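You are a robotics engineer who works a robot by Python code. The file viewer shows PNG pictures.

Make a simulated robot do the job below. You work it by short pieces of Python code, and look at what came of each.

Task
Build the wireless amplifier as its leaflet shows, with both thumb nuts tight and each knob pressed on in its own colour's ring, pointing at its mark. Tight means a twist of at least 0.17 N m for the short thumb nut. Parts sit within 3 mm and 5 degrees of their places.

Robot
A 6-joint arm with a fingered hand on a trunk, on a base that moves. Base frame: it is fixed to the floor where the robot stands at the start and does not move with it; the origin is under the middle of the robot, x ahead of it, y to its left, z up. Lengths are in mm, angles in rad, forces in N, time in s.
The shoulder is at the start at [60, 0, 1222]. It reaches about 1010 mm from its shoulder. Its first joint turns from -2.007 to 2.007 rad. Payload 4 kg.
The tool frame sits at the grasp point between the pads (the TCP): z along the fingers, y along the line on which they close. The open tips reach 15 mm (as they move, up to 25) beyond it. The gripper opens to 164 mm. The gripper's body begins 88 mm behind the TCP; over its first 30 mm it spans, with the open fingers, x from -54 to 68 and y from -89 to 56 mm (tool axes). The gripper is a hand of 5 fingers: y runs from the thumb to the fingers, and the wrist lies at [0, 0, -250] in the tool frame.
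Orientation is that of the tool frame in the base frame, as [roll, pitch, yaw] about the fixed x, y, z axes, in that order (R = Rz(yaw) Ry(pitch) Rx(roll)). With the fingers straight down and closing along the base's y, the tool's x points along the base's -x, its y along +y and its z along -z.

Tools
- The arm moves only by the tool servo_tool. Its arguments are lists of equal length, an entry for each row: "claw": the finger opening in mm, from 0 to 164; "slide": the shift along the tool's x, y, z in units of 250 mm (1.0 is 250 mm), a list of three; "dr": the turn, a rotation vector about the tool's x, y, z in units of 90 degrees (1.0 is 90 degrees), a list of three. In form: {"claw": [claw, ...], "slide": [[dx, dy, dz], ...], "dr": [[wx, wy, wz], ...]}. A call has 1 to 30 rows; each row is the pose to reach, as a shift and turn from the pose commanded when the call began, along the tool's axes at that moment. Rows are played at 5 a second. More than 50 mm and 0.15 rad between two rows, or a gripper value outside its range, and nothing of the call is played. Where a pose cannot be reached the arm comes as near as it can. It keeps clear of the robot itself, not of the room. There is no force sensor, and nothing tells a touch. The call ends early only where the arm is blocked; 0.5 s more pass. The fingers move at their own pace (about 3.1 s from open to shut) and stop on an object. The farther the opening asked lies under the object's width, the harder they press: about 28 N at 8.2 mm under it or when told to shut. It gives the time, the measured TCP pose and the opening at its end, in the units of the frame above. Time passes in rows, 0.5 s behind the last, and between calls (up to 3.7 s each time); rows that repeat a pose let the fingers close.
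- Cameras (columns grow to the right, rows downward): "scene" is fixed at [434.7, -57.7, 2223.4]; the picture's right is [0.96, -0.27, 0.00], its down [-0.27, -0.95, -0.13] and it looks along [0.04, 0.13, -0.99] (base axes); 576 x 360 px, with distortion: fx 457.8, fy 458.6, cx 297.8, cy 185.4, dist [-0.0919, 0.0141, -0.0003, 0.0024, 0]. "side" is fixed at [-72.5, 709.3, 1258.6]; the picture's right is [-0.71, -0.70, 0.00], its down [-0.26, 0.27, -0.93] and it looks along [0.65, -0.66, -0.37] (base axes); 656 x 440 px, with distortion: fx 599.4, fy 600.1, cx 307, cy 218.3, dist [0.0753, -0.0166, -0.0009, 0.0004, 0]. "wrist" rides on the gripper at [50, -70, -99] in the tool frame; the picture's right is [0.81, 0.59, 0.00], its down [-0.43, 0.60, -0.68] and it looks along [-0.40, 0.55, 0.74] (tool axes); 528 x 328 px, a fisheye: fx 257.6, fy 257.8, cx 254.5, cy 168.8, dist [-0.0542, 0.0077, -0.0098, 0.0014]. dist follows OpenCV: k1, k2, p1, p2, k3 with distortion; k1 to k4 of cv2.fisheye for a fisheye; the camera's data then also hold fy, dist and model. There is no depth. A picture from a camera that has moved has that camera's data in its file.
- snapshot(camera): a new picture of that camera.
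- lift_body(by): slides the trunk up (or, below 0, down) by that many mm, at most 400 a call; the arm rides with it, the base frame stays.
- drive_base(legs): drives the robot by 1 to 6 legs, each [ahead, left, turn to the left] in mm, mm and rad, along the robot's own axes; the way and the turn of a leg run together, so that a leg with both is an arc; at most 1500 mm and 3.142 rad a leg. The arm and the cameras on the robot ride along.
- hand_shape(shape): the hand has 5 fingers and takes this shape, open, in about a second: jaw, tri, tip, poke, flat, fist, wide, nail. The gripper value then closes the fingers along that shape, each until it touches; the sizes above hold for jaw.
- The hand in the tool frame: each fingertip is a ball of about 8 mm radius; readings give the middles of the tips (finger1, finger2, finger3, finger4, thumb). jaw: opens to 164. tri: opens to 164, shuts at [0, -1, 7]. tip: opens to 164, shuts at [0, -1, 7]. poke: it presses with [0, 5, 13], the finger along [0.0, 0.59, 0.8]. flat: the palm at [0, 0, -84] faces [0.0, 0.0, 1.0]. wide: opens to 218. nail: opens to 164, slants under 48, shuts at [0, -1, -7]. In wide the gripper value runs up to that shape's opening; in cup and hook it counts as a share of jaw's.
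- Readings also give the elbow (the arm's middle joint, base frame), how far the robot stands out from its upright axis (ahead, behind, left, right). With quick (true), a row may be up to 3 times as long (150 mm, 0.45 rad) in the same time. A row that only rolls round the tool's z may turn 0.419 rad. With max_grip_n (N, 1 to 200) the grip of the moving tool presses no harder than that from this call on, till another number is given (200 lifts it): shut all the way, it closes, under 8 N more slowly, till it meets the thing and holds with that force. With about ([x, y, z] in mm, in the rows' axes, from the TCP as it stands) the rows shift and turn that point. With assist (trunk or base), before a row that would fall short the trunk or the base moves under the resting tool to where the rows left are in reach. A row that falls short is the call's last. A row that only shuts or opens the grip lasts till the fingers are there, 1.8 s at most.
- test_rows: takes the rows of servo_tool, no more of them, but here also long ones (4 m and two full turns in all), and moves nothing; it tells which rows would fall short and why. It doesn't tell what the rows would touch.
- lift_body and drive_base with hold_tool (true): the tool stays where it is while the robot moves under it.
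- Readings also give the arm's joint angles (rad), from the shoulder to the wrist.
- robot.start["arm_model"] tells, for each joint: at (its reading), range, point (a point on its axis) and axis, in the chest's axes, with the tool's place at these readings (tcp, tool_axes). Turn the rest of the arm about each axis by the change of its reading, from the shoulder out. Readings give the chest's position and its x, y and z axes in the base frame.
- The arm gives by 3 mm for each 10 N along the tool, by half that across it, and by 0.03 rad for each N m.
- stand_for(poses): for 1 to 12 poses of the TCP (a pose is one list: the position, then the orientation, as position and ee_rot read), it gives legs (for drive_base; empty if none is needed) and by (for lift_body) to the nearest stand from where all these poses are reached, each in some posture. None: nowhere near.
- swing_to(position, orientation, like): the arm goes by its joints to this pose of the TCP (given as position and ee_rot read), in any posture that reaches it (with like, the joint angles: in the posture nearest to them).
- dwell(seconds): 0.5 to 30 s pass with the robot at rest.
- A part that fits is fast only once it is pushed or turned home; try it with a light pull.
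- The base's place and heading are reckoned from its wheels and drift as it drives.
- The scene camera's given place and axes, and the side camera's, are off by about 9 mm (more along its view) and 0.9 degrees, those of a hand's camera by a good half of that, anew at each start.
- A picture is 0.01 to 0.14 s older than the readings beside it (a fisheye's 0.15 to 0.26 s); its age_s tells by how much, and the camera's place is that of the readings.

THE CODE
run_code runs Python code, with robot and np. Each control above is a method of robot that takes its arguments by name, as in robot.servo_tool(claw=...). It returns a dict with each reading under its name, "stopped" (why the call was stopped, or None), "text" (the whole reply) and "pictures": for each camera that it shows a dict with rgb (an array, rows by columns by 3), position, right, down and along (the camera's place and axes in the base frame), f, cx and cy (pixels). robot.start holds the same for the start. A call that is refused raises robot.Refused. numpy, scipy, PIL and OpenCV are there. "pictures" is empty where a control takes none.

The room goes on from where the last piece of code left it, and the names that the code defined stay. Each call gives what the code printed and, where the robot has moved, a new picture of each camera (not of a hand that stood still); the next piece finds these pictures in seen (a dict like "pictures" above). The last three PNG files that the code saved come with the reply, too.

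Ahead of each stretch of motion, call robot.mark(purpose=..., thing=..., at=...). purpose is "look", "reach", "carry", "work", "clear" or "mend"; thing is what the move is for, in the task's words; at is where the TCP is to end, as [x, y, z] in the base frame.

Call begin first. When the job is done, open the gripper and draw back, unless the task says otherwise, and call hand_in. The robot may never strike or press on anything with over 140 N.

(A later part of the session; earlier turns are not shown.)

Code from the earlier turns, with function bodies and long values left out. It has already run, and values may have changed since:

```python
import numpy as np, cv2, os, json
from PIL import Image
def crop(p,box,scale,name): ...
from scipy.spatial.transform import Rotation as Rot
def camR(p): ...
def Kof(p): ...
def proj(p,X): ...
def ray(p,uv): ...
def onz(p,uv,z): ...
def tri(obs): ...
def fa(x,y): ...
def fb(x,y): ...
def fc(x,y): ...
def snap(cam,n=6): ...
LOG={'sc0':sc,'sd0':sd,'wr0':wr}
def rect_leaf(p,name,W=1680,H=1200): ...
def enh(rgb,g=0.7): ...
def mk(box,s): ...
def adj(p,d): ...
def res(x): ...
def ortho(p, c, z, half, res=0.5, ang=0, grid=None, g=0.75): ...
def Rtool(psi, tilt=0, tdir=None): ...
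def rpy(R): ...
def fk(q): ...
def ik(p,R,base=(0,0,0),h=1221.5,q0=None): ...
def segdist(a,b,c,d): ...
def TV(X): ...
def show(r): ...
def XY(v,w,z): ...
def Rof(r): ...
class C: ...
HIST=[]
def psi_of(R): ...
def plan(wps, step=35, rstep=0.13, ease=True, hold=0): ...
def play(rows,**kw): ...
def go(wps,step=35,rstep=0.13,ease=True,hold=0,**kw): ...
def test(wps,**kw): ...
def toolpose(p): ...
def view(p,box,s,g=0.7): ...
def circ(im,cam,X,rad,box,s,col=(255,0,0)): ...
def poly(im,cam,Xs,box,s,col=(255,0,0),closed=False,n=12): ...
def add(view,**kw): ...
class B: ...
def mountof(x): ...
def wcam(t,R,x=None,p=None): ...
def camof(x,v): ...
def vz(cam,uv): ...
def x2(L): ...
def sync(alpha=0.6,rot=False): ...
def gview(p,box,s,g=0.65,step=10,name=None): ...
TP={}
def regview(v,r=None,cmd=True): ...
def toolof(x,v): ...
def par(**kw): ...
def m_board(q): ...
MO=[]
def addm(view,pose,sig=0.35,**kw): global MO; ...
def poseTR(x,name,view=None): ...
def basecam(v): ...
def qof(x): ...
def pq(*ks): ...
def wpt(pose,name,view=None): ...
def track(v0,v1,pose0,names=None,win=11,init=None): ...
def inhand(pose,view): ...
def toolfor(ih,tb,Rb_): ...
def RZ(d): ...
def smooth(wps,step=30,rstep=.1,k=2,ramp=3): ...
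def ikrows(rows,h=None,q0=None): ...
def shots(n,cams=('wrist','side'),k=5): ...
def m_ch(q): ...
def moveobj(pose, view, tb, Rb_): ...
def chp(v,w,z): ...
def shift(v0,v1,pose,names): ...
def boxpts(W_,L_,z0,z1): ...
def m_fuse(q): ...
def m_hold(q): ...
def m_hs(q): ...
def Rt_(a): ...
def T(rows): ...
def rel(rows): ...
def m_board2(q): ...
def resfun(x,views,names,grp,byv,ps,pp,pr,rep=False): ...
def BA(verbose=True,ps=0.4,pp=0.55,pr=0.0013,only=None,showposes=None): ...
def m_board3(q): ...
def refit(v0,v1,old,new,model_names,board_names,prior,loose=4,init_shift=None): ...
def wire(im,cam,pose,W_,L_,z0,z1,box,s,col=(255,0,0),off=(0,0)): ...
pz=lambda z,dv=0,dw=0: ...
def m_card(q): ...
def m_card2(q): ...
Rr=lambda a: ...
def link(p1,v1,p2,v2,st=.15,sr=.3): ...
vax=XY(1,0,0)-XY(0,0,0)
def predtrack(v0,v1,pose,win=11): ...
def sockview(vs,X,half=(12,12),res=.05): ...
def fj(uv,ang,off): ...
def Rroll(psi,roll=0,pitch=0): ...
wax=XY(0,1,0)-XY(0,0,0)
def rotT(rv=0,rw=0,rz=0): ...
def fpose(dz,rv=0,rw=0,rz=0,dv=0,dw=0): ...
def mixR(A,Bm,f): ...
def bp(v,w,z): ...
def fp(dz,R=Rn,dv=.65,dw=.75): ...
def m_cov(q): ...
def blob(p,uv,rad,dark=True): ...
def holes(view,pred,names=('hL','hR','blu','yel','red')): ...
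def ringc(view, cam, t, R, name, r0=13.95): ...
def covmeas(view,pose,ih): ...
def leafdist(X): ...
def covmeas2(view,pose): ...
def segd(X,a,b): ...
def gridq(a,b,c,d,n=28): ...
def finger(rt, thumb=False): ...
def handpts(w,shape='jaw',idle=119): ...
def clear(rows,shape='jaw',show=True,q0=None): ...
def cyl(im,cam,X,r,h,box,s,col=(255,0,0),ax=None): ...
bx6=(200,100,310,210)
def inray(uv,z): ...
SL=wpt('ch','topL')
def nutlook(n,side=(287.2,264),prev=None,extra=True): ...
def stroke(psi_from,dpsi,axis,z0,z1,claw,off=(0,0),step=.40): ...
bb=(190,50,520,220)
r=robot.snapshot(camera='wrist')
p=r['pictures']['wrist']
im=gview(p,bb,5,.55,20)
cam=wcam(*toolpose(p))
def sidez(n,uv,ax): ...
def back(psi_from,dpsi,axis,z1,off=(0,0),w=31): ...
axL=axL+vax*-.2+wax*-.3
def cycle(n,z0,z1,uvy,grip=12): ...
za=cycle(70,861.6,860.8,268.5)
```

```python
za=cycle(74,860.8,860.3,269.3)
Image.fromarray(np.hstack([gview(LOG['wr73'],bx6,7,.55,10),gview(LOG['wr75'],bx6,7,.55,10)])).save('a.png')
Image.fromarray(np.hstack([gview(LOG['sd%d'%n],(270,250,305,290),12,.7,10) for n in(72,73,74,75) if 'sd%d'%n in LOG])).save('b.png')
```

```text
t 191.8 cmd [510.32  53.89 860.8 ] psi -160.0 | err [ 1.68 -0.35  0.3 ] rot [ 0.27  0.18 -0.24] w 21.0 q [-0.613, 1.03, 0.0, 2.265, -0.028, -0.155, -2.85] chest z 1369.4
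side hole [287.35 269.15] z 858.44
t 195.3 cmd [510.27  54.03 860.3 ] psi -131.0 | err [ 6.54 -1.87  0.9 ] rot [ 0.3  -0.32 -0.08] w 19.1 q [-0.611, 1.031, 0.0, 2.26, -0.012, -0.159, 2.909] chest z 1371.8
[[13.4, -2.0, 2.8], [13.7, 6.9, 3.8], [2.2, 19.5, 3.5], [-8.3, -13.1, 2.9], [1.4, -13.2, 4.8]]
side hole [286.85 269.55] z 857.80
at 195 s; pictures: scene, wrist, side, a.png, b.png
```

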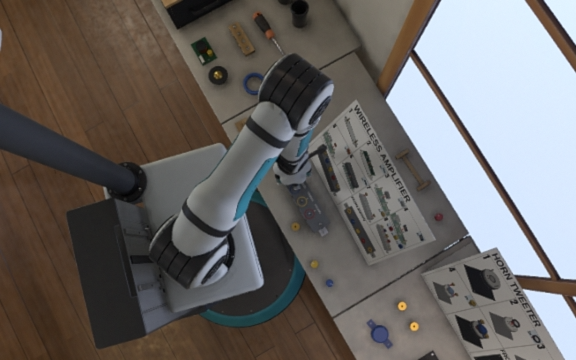

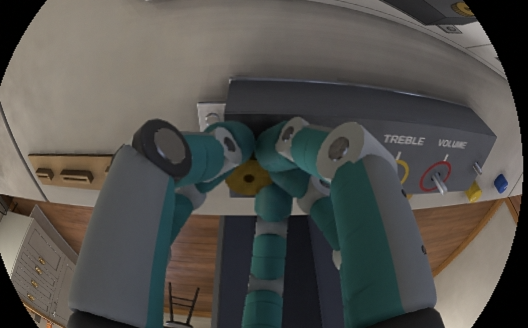

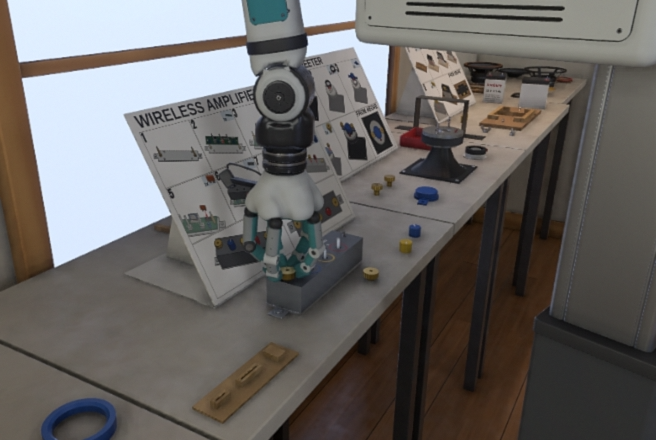

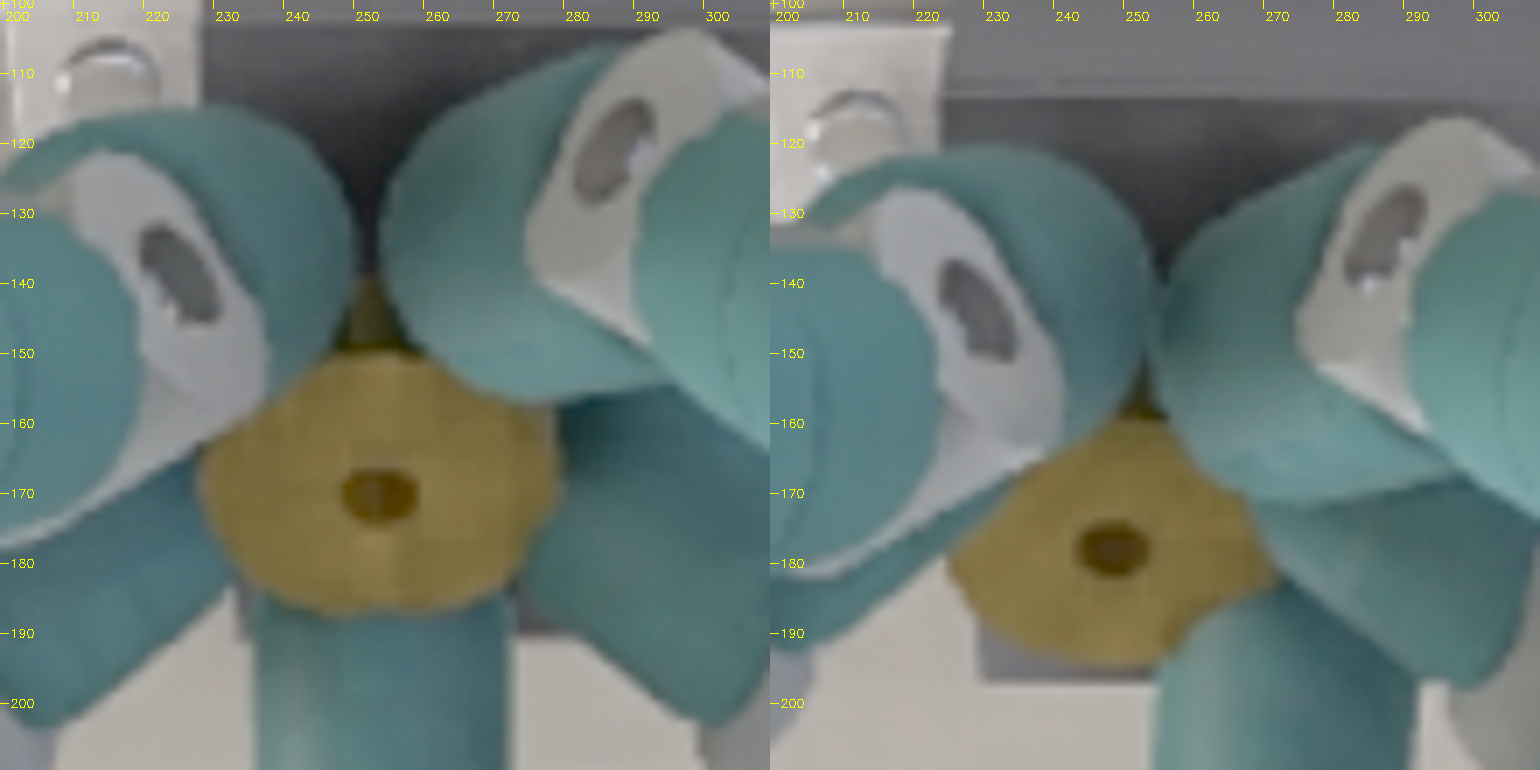

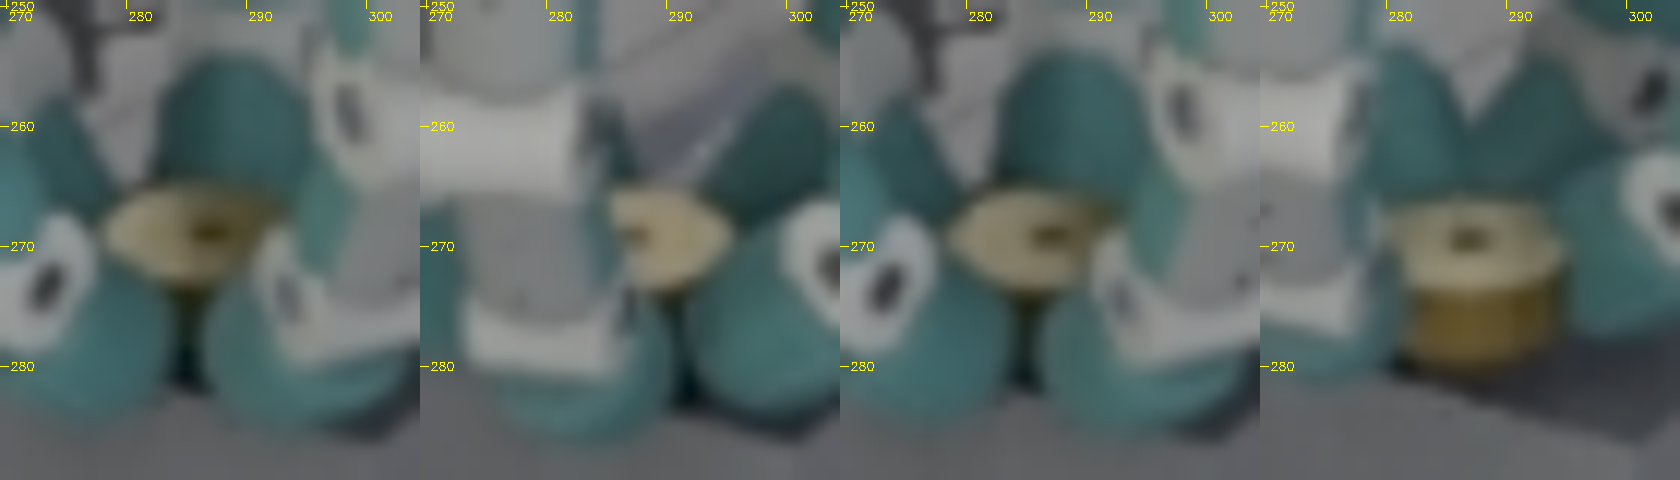

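```python
p,R=C.p.copy(),C.R.copy()
robot.mark(purpose='work',thing='thumb nut',at=list(axL*[1,1,0]+[0,0,861]))
rows=[(p,R,34)]*3+stroke(-131,115,axL,p[2],861,34,(0,.3),.40)
play(rows+[rows[-1]])
print(C.last['fingertips'])
t,R,u=nutlook(76); sidez(76,(287,269.5),SL)
Image.fromarray(gview(LOG['wr76'],(120,40,400,230),5,.55,10)).save('a.png')
Image.fromarray(gview(LOG['sd76'],(255,240,330,300),15,.7,10)).save('b.png')
```

```text
t 198.6 cmd [509.76  54.01 861.  ] psi -16.0 | err [-0.48 -0.21  0.2 ] rot [0.18 0.2  0.31] w 34.4 q [-0.616, 1.028, 0.0, 2.267, -0.037, -0.155, 0.923] chest z 1369.2
[[23.4, -8.4, 6.0], [14.9, 19.3, 7.6], [-14.8, 19.9, 7.0], [-23.5, -7.9, 6.8], [-0.4, -25.0, 5.9]]
blu [204.91 196.91] 13.96 0.08 25
yel [189.89 231.65] 13.74 0.1 34
red [179.87 255.38] 13.69 0.2 45
wr76 cv4 rms 0.10 {} d [ 0.47  0.56 -0.6 ] [ 0.04  0.   -0.05]
tcp [[510.27  54.59 861.02]] psi -15.88 tilt [[-0.  0. -1.]] hole [252.89 170.19]
side hole [287.05 269.55] z 857.80
at 214 s; pictures: scene, wrist, side, a.png, b.png
```

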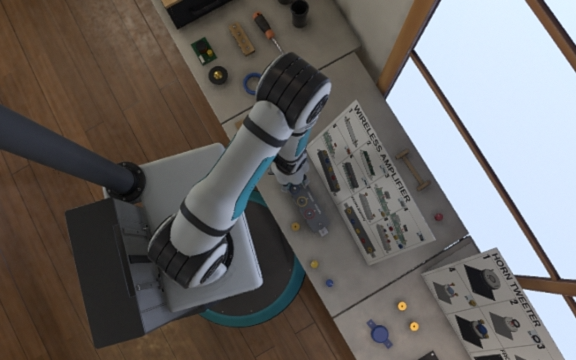

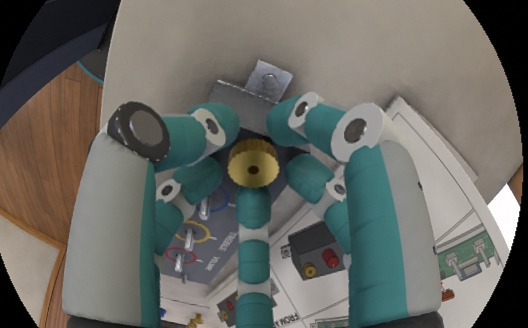

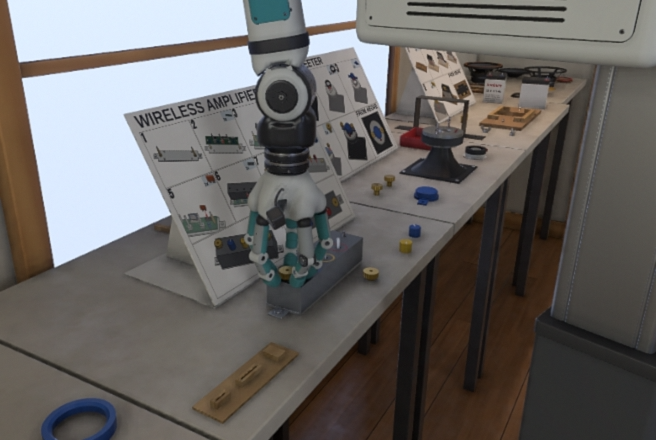

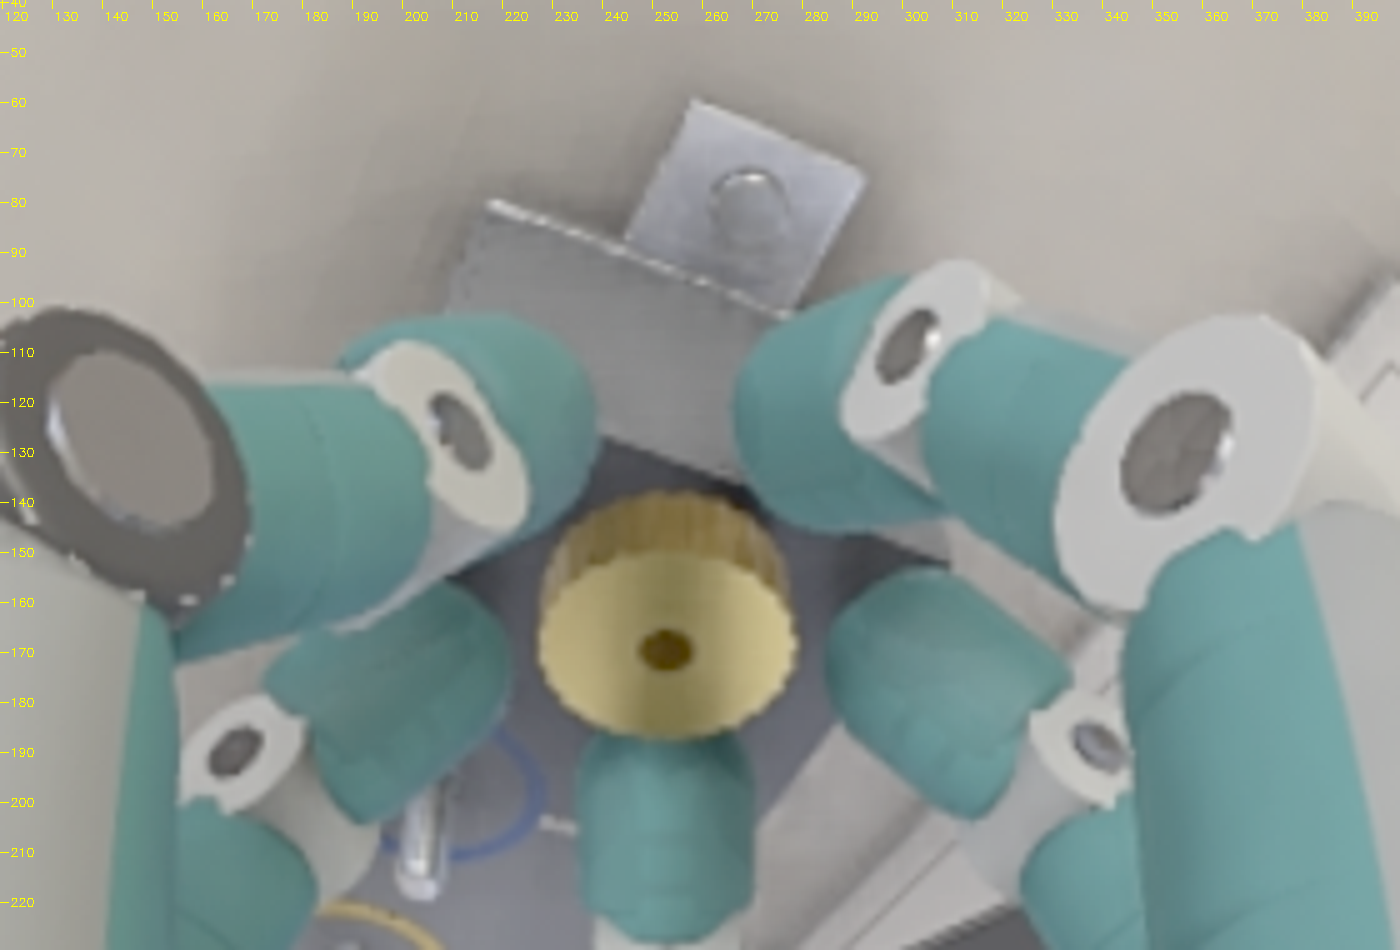

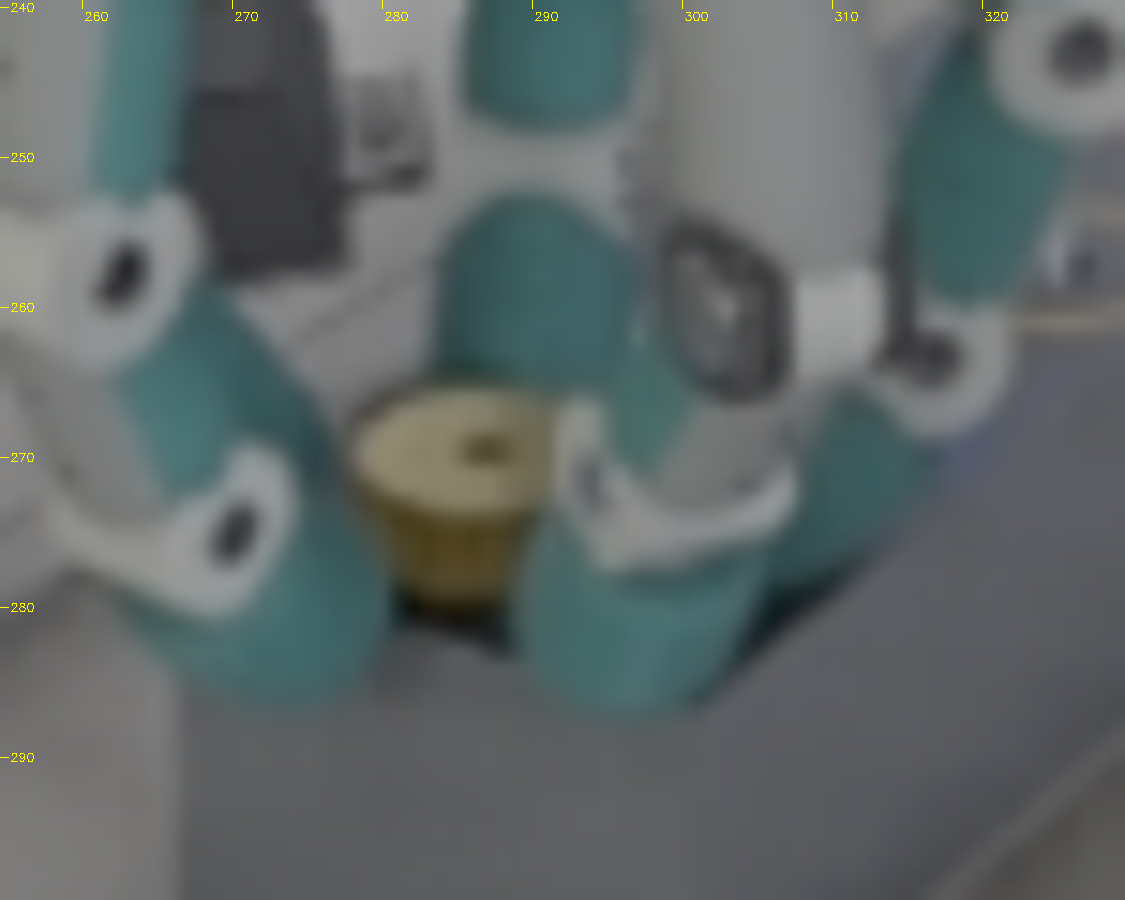

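```python
def fang():
    f=np.array(C.last['fingertips']); a=(np.degrees(np.arctan2(f[:,1],f[:,0]))-np.array([-18,54,126,198,270])+180)%360-180
    print('ang',a.round(1),'mean %.1f'%a.mean(),'r',np.hypot(f[:,0],f[:,1]).round(1),'z',f[:,2])
axL=axL+wax*-.3
p=axL-C.R@np.array([0,.3,0]); p[2]=861; R=C.R.copy()
robot.mark(purpose='work',thing='thumb nut',at=list(p))
play([(p,R,0)]*3,max_grip_n=12); fang()
LOG['wr77']=snap('wrist',4); regview('wr77',C.last)
rows=[(p,Rtool(-16-a),0) for a in(4,10,16,20,20)]
play(rows); fang()
LOG['wr78']=snap('wrist',4); regview('wr78',C.last)
Image.fromarray(np.hstack([gview(LOG['wr77'],bx6,7,.55,10),gview(LOG['wr78'],bx6,7,.55,10)])).save('a.png')
```

```text
t 215.7 cmd [509.76  53.71 861.  ] psi -16.0 | err [ 1.39 -0.27  1.4 ] rot [ 0.1   0.05 -0.03] w 19.7 q [-0.614, 1.028, 0.0, 2.267, -0.031, -0.154, 0.923] chest z 1369.3
ang [ 0.1  0.5 -0.3  2.5 -0.7] mean 0.4 r [17.6 18.1 17.5 18.3 16.9] z [6.3 6.9 7.4 6.9 6.9]
t 217.0 cmd [509.76  53.71 861.  ] psi -36.0 | err [ 0.95 -0.37  1.4 ] rot [0.08 0.14 0.2 ] w 19.9 q [-0.616, 1.028, 0.0, 2.269, -0.016, -0.157, 1.255] chest z 1369.3
ang [ -5.3 -13.3  -9.3  -6.2  -0.7] mean -7.0 r [17.2 17.9 17.4 17.7 16.9] z [5.9 7.1 6.6 6.2 6.9]
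at 217 s; pictures: scene, wrist, side, a.png
```

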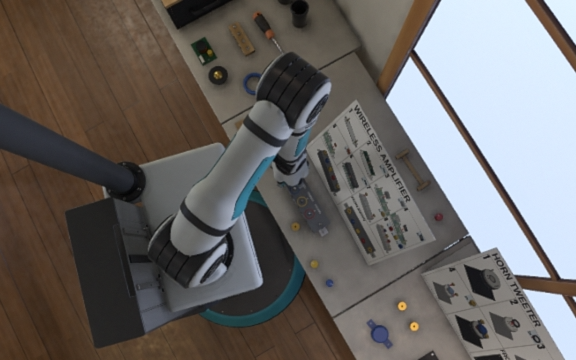

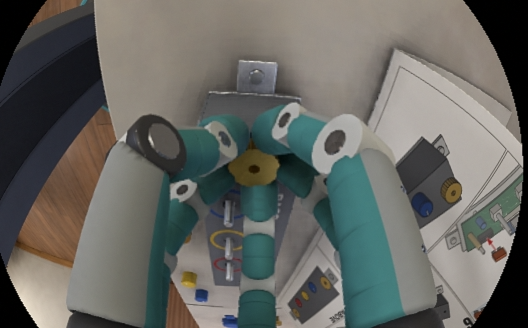

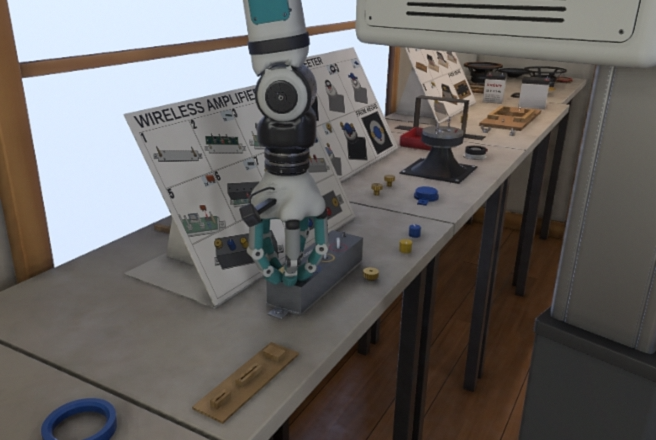

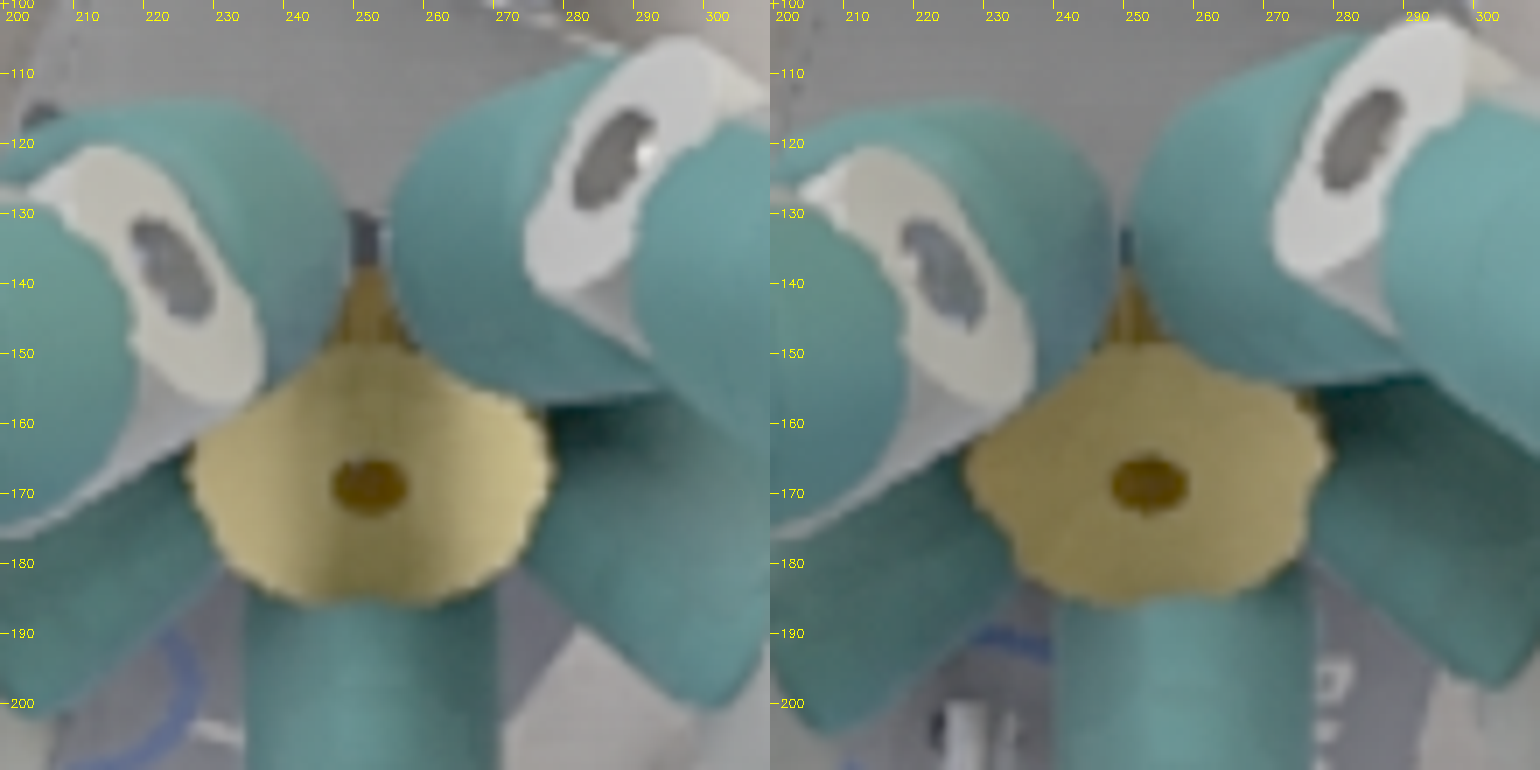

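```python
print(C.p,TV(C.p),psi_of(C.R),C.w)
print(C.last['text'])
```

```text
[482.39 173.33 861.  ] [[509.76  53.71 861.  ]] -36.0 0
t: 217.0
position: [483.4, 173.2, 862.4]
ee_rot: [-3.139, 0.001, 0.946]
width: 19.9
shape: jaw
fingertips: [[15.8, -6.8, 5.9], [13.6, 11.7, 7.1], [-7.8, 15.5, 6.6], [-17.3, -3.6, 6.2], [-0.2, -16.9, 6.9]]
joint angles: [-0.616, 1.028, 0.0, 2.269, -0.016, -0.157, 1.255]
elbow: [504.8, 182.6, 1519.1]
joints allow a turn about the tool's z of: [1.745, -4.189]
trunk travel left (down, up): [-898.0, 92.0]
robot x, y, heading: [177.4, -3.3, -0.005]
stands out: [405.0, 327.0, 309.0, 308.0]
chest position: [181.3, 3.4, 1369.3]
chest axes: [[1.0, -0.0026, -0.0013], [0.0026, 1.0, -0.0021], [0.0013, 0.0021, 1.0]]
at 217 s; pictures: none, as the robot has not moved
```

```python
a=gview(LOG['wr77'],(200,110,310,220),6); b=gview(LOG['wr78'],(200,110,310,220),6)
Image.fromarray(np.hstack([a,b])).save('a.png')
Image.fromarray(cv2.resize(LOG['wr78']['rgb'],None,fx=2,fy=2,interpolation=cv2.INTER_CUBIC)).save('b.png')
for h in HIST[-8:]:
    r=h[3]; dr=Rot.from_matrix(Rof(r)@h[1].T).as_rotvec()
    print(r['t'],TV(h[0]),round(psi_of(h[1]),1),h[2],'err',TV(np.array(r['position'])-h[0]),np.degrees(dr).round(2),r['width'],r['joint angles'])
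print(axL,TV(axL),SL,TV(SL))
```

```text
176.2 [[510.27  54.03 860.8 ]] -131.0 0 err [[1.34 0.02 0.6 ]] [ 0.28 -0.17 -0.08] 18.8 [-0.616, 1.03, 0.0, 2.267, -0.021, -0.162, 2.922]
182.2 [[510.32  53.89 861.2 ]] -160.0 0 err [[ 1.43 -0.09  0.1 ]] [0.2  0.29 0.04] 21.1 [-0.614, 1.03, 0.0, 2.265, -0.035, -0.152, -2.845]
185.7 [[510.27  54.03 860.5 ]] -131.0 0 err [[ 1.8 -0.2  0.4]] [ 0.24 -0.13 -0.14] 20.5 [-0.618, 1.031, 0.0, 2.267, -0.005, -0.162, 2.909]
191.8 [[510.32  53.89 860.8 ]] -160.0 0 err [[ 1.68 -0.35  0.3 ]] [ 0.22  0.24 -0.24] 21.0 [-0.613, 1.03, 0.0, 2.265, -0.028, -0.155, -2.85]
195.3 [[510.27  54.03 860.3 ]] -131.0 0 err [[ 6.54 -1.87  0.9 ]] [ 0.37 -0.24 -0.08] 19.1 [-0.611, 1.031, 0.0, 2.26, -0.012, -0.159, 2.909]
198.6 [[509.76  54.01 861.  ]] -16.0 34 err [[-0.48 -0.21  0.2 ]] [0.13 0.24 0.31] 34.4 [-0.616, 1.028, 0.0, 2.267, -0.037, -0.155, 0.923]
215.7 [[509.76  53.71 861.  ]] -16.0 0 err [[ 1.39 -0.27  1.4 ]] [ 0.08  0.07 -0.03] 19.7 [-0.614, 1.028, 0.0, 2.267, -0.031, -0.154, 0.923]
217.0 [[509.76  53.71 861.  ]] -36.0 0 err [[ 0.95 -0.37  1.4 ]] [0.04 0.15 0.2 ] 19.9 [-0.616, 1.028, 0.0, 2.269, -0.016, -0.157, 1.255]
[482.68 173.25 863.  ] [[510.02  53.56 863.  ]] [482.8  173.62 853.19] [[510.23  53.89 853.19]]
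at 217 s; pictures: a.png, b.png
```

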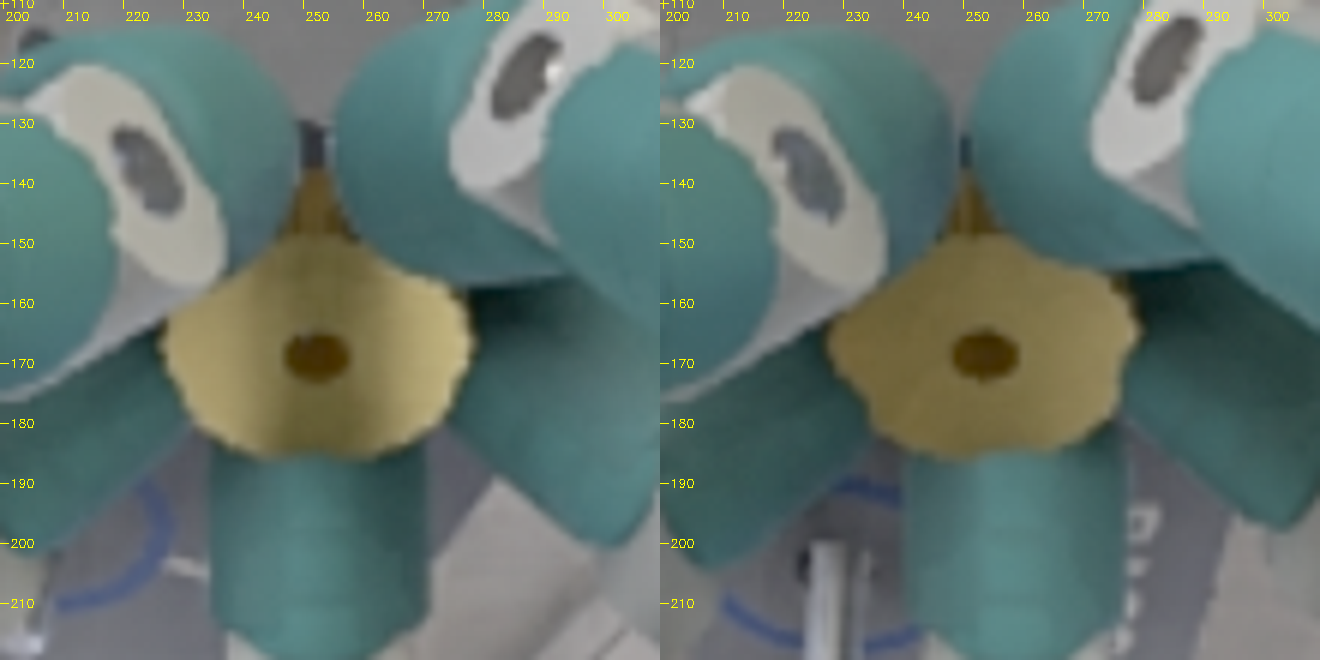

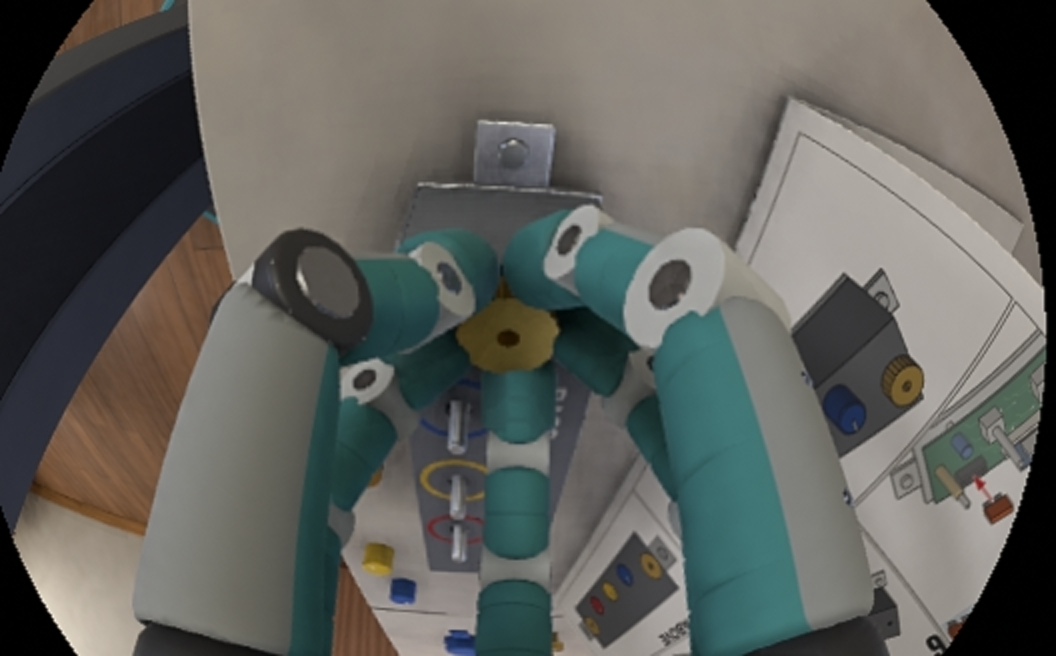

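```python
robot.mark(purpose='work',thing='left thumb nut',at=list(C.p))
p0=C.p.copy()
rows=[(p0,Rtool(-36-d),0) for d in (1,4,8,12,15,16)]
r=play(rows,max_grip_n=20); fang()
shots(79,k=8)
a=gview(LOG['wr78'],(200,110,310,220),6); b=gview(LOG['wr79'],(200,110,310,220),6)
Image.fromarray(np.hstack([a,b])).save('a.png')
```

```text
t 218.7 cmd [509.76  53.71 861.  ] psi -52.0 | err [ 0.93 -0.46  0.9 ] rot [-0.    0.06  0.9 ] w 20.0 q [-0.618, 1.03, 0.0, 2.265, 0.0, -0.155, 1.506] chest z 1369.3
ang [ -2.7 -10.    5.1  -8.5  -0.7] mean -3.3 r [15.8 16.4 17.8 17.5 16.9] z [5.8 6.  6.6 6.4 6.9]
at 219 s; pictures: scene, wrist, side, a.png
```

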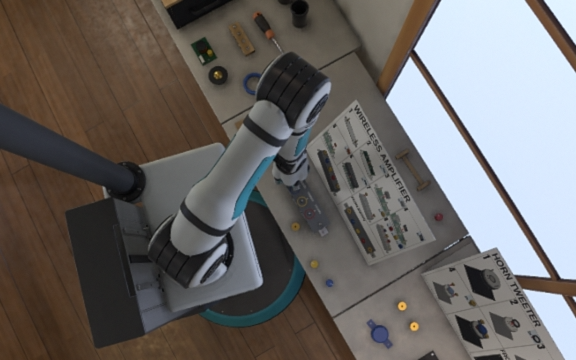

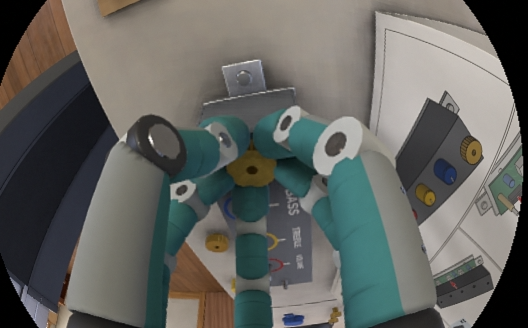

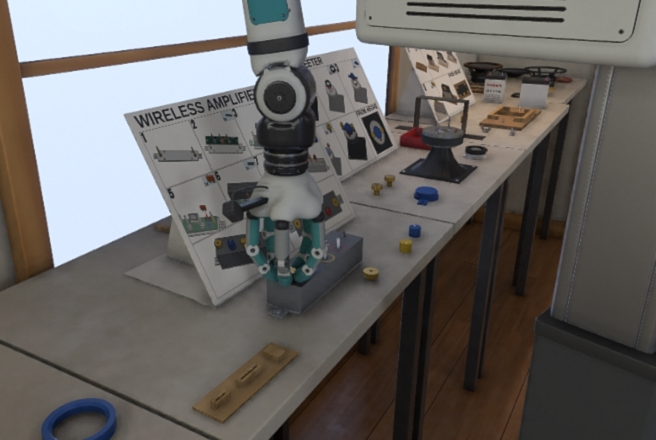

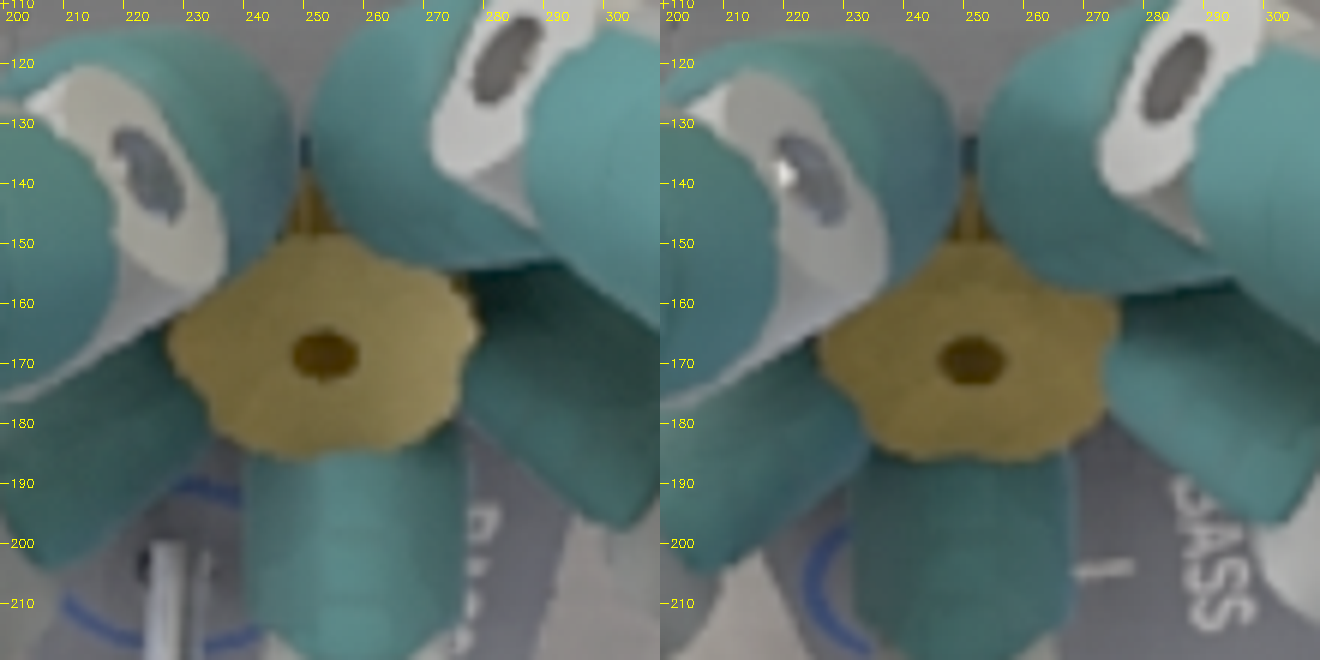

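```python
LOG['wr79']=snap('wrist',16); regview('wr79',C.last)
robot.mark(purpose='clear',thing='left thumb nut',at=list(C.p))
p0=C.p.copy()
r=play([(p0,C.R,36)]*3); fang()
shots(80,k=16)
a=gview(LOG['wr79'],(180,60,330,260),4); b=gview(LOG['wr80'],(180,60,330,260),4)
Image.fromarray(np.hstack([a,b])).save('a.png')
# rotation between two pictures from background features
def relrot(pa,pb,mask=None):
    ga=cv2.cvtColor(pa['rgb'],cv2.COLOR_RGB2GRAY); gb=cv2.cvtColor(pb['rgb'],cv2.COLOR_RGB2GRAY)
    m=np.zeros_like(ga); m[10:320,430:510]=255; m[10:130,370:510]=255; m[40:100,200:300]=255
    pts=cv2.goodFeaturesToTrack(ga,200,.02,5,mask=m)
    q,st,e=cv2.calcOpticalFlowPyrLK(ga,gb,pts,None,winSize=(15,15),maxLevel=2)
    return pts[st[:,0]==1,0],q[st[:,0]==1,0]
u,v_=relrot(LOG['wr79'],LOG['wr80']); print(len(u)); 
for a_,b_ in list(zip(u,v_))[:25]: print(a_,(b_-a_).round(2))
```

```text
t 220.4 cmd [509.76  53.71 861.  ] psi -52.0 | err [1.29 0.17 1.2 ] rot [-0.18  0.17  0.16] w 36.8 q [-0.621, 1.03, 0.0, 2.265, 0.01, -0.152, 1.515] chest z 1369.3
ang [ 0.5 -1.   2.  -0.9  0.6] mean 0.2 r [26.6 26.1 26.5 26.3 27. ] z [7.2 6.1 6.4 7.1 5.6]
141
[445.  91.] [ 1.27 -2.07]
[438. 102.] [ 1.31 -2.12]
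[427.  98.] [ 1.39 -2.01]
[435. 305.] [4.71 2.83]
[508.  85.] [-1.26 -3.65]
[456. 113.] [ 1.46 -2.22]
[445. 106.] [ 1.37 -2.18]
[243.  72.] [ 1.36 -0.42]
[487.  36.] [-1.86 -3.42]
[492. 288.] [ 1.39 -2.42]
[481. 264.] [ 2.47 -2.22]
[501. 214.] [ 2.1  -2.45]
[376.  12.] [ 0.41 -1.19]
[222.  66.] [ 1.7  -0.14]
[472. 255.] [ 2.44 -2.1 ]
[463. 319.] [ 2.88 -2.1 ]
[491. 209.] [ 2.06 -2.42]
[480. 256.] [ 2.45 -2.23]
[483. 157.] [ 1.88 -2.44]
[387.  31.] [ 0.65 -1.63]
[505.  74.] [-1.41 -3.57]
[501.  64.] [-1.02 -2.36]
[237.  75.] [ 1.23 -0.45]
[509. 210.] [ 1.97 -2.45]
[503.  69.] [-1.1  -2.73]
at 221 s; pictures: scene, wrist, side, a.png
```

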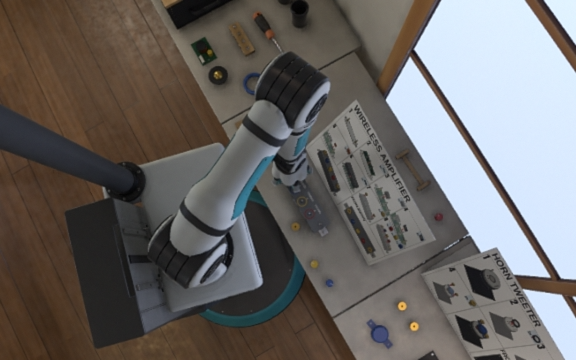

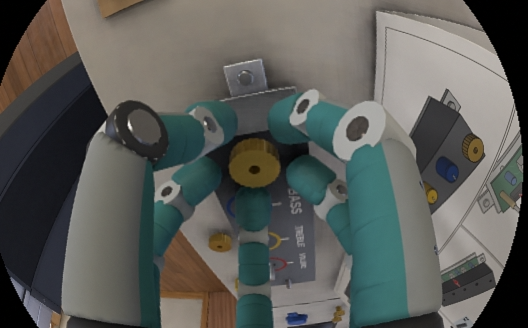

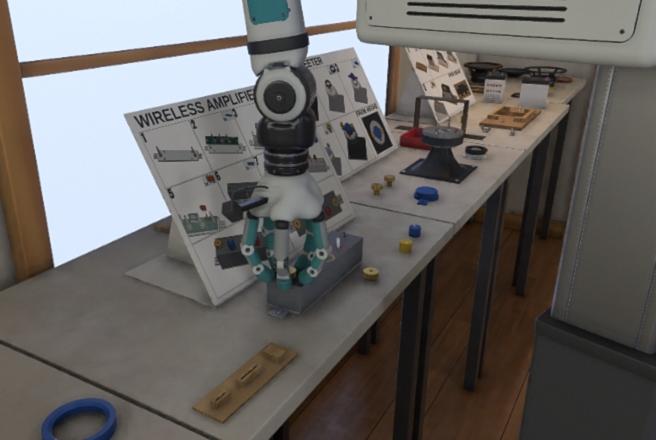

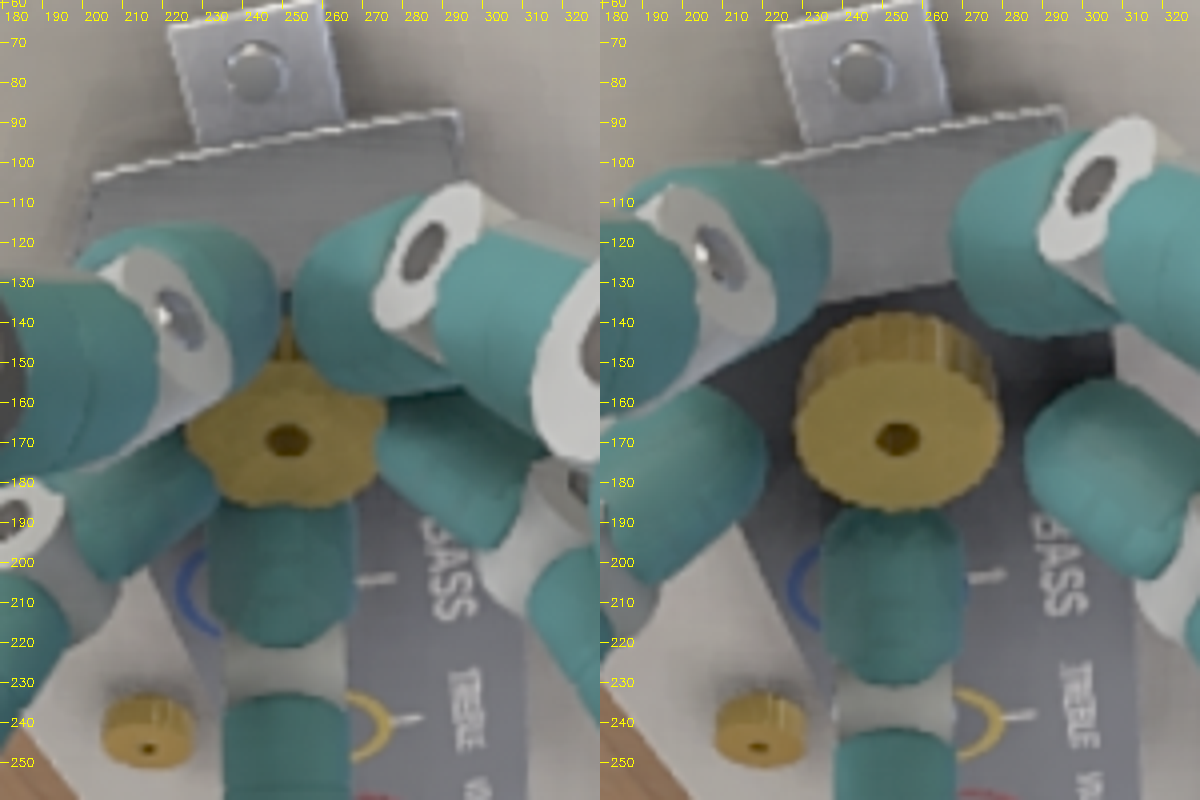

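```python
LOG['sd80']=snap('side',24)
cam=B.cam['sd']; p=LOG['sd80']; box=(235,205,335,300); s=10
im=view(p,box,s,.65)
t,R=TP['wr80']
def tl(r,z,th): return t+R@np.array([r*np.cos(np.radians(th)),r*np.sin(np.radians(th)),z])
for th in (-18,198):
  for r_ in range(20,80,10):
    for z_ in range(-90,21,10):
        u=proj(cam,tl(r_,z_,th)[None])[0]; q=(int((u[0]-box[0]+.5)*s),int((u[1]-box[1]+.5)*s)); cv2.circle(im,q,3 if (r_==50 or z_==-30) else 2,(255,0,0) if (r_==50 or z_==-30) else (255,255,0),-1)
Image.fromarray(im).save('a.png')
covmeas2('wr80','cv4')
```

```text
blu [251.23 207.58] 15.29 0.12 17
yel [260.06 241.4 ] 14.65 0.12 19
red [269.55 264.64] 14.3 0.1 25
at 221 s; pictures: a.png
```

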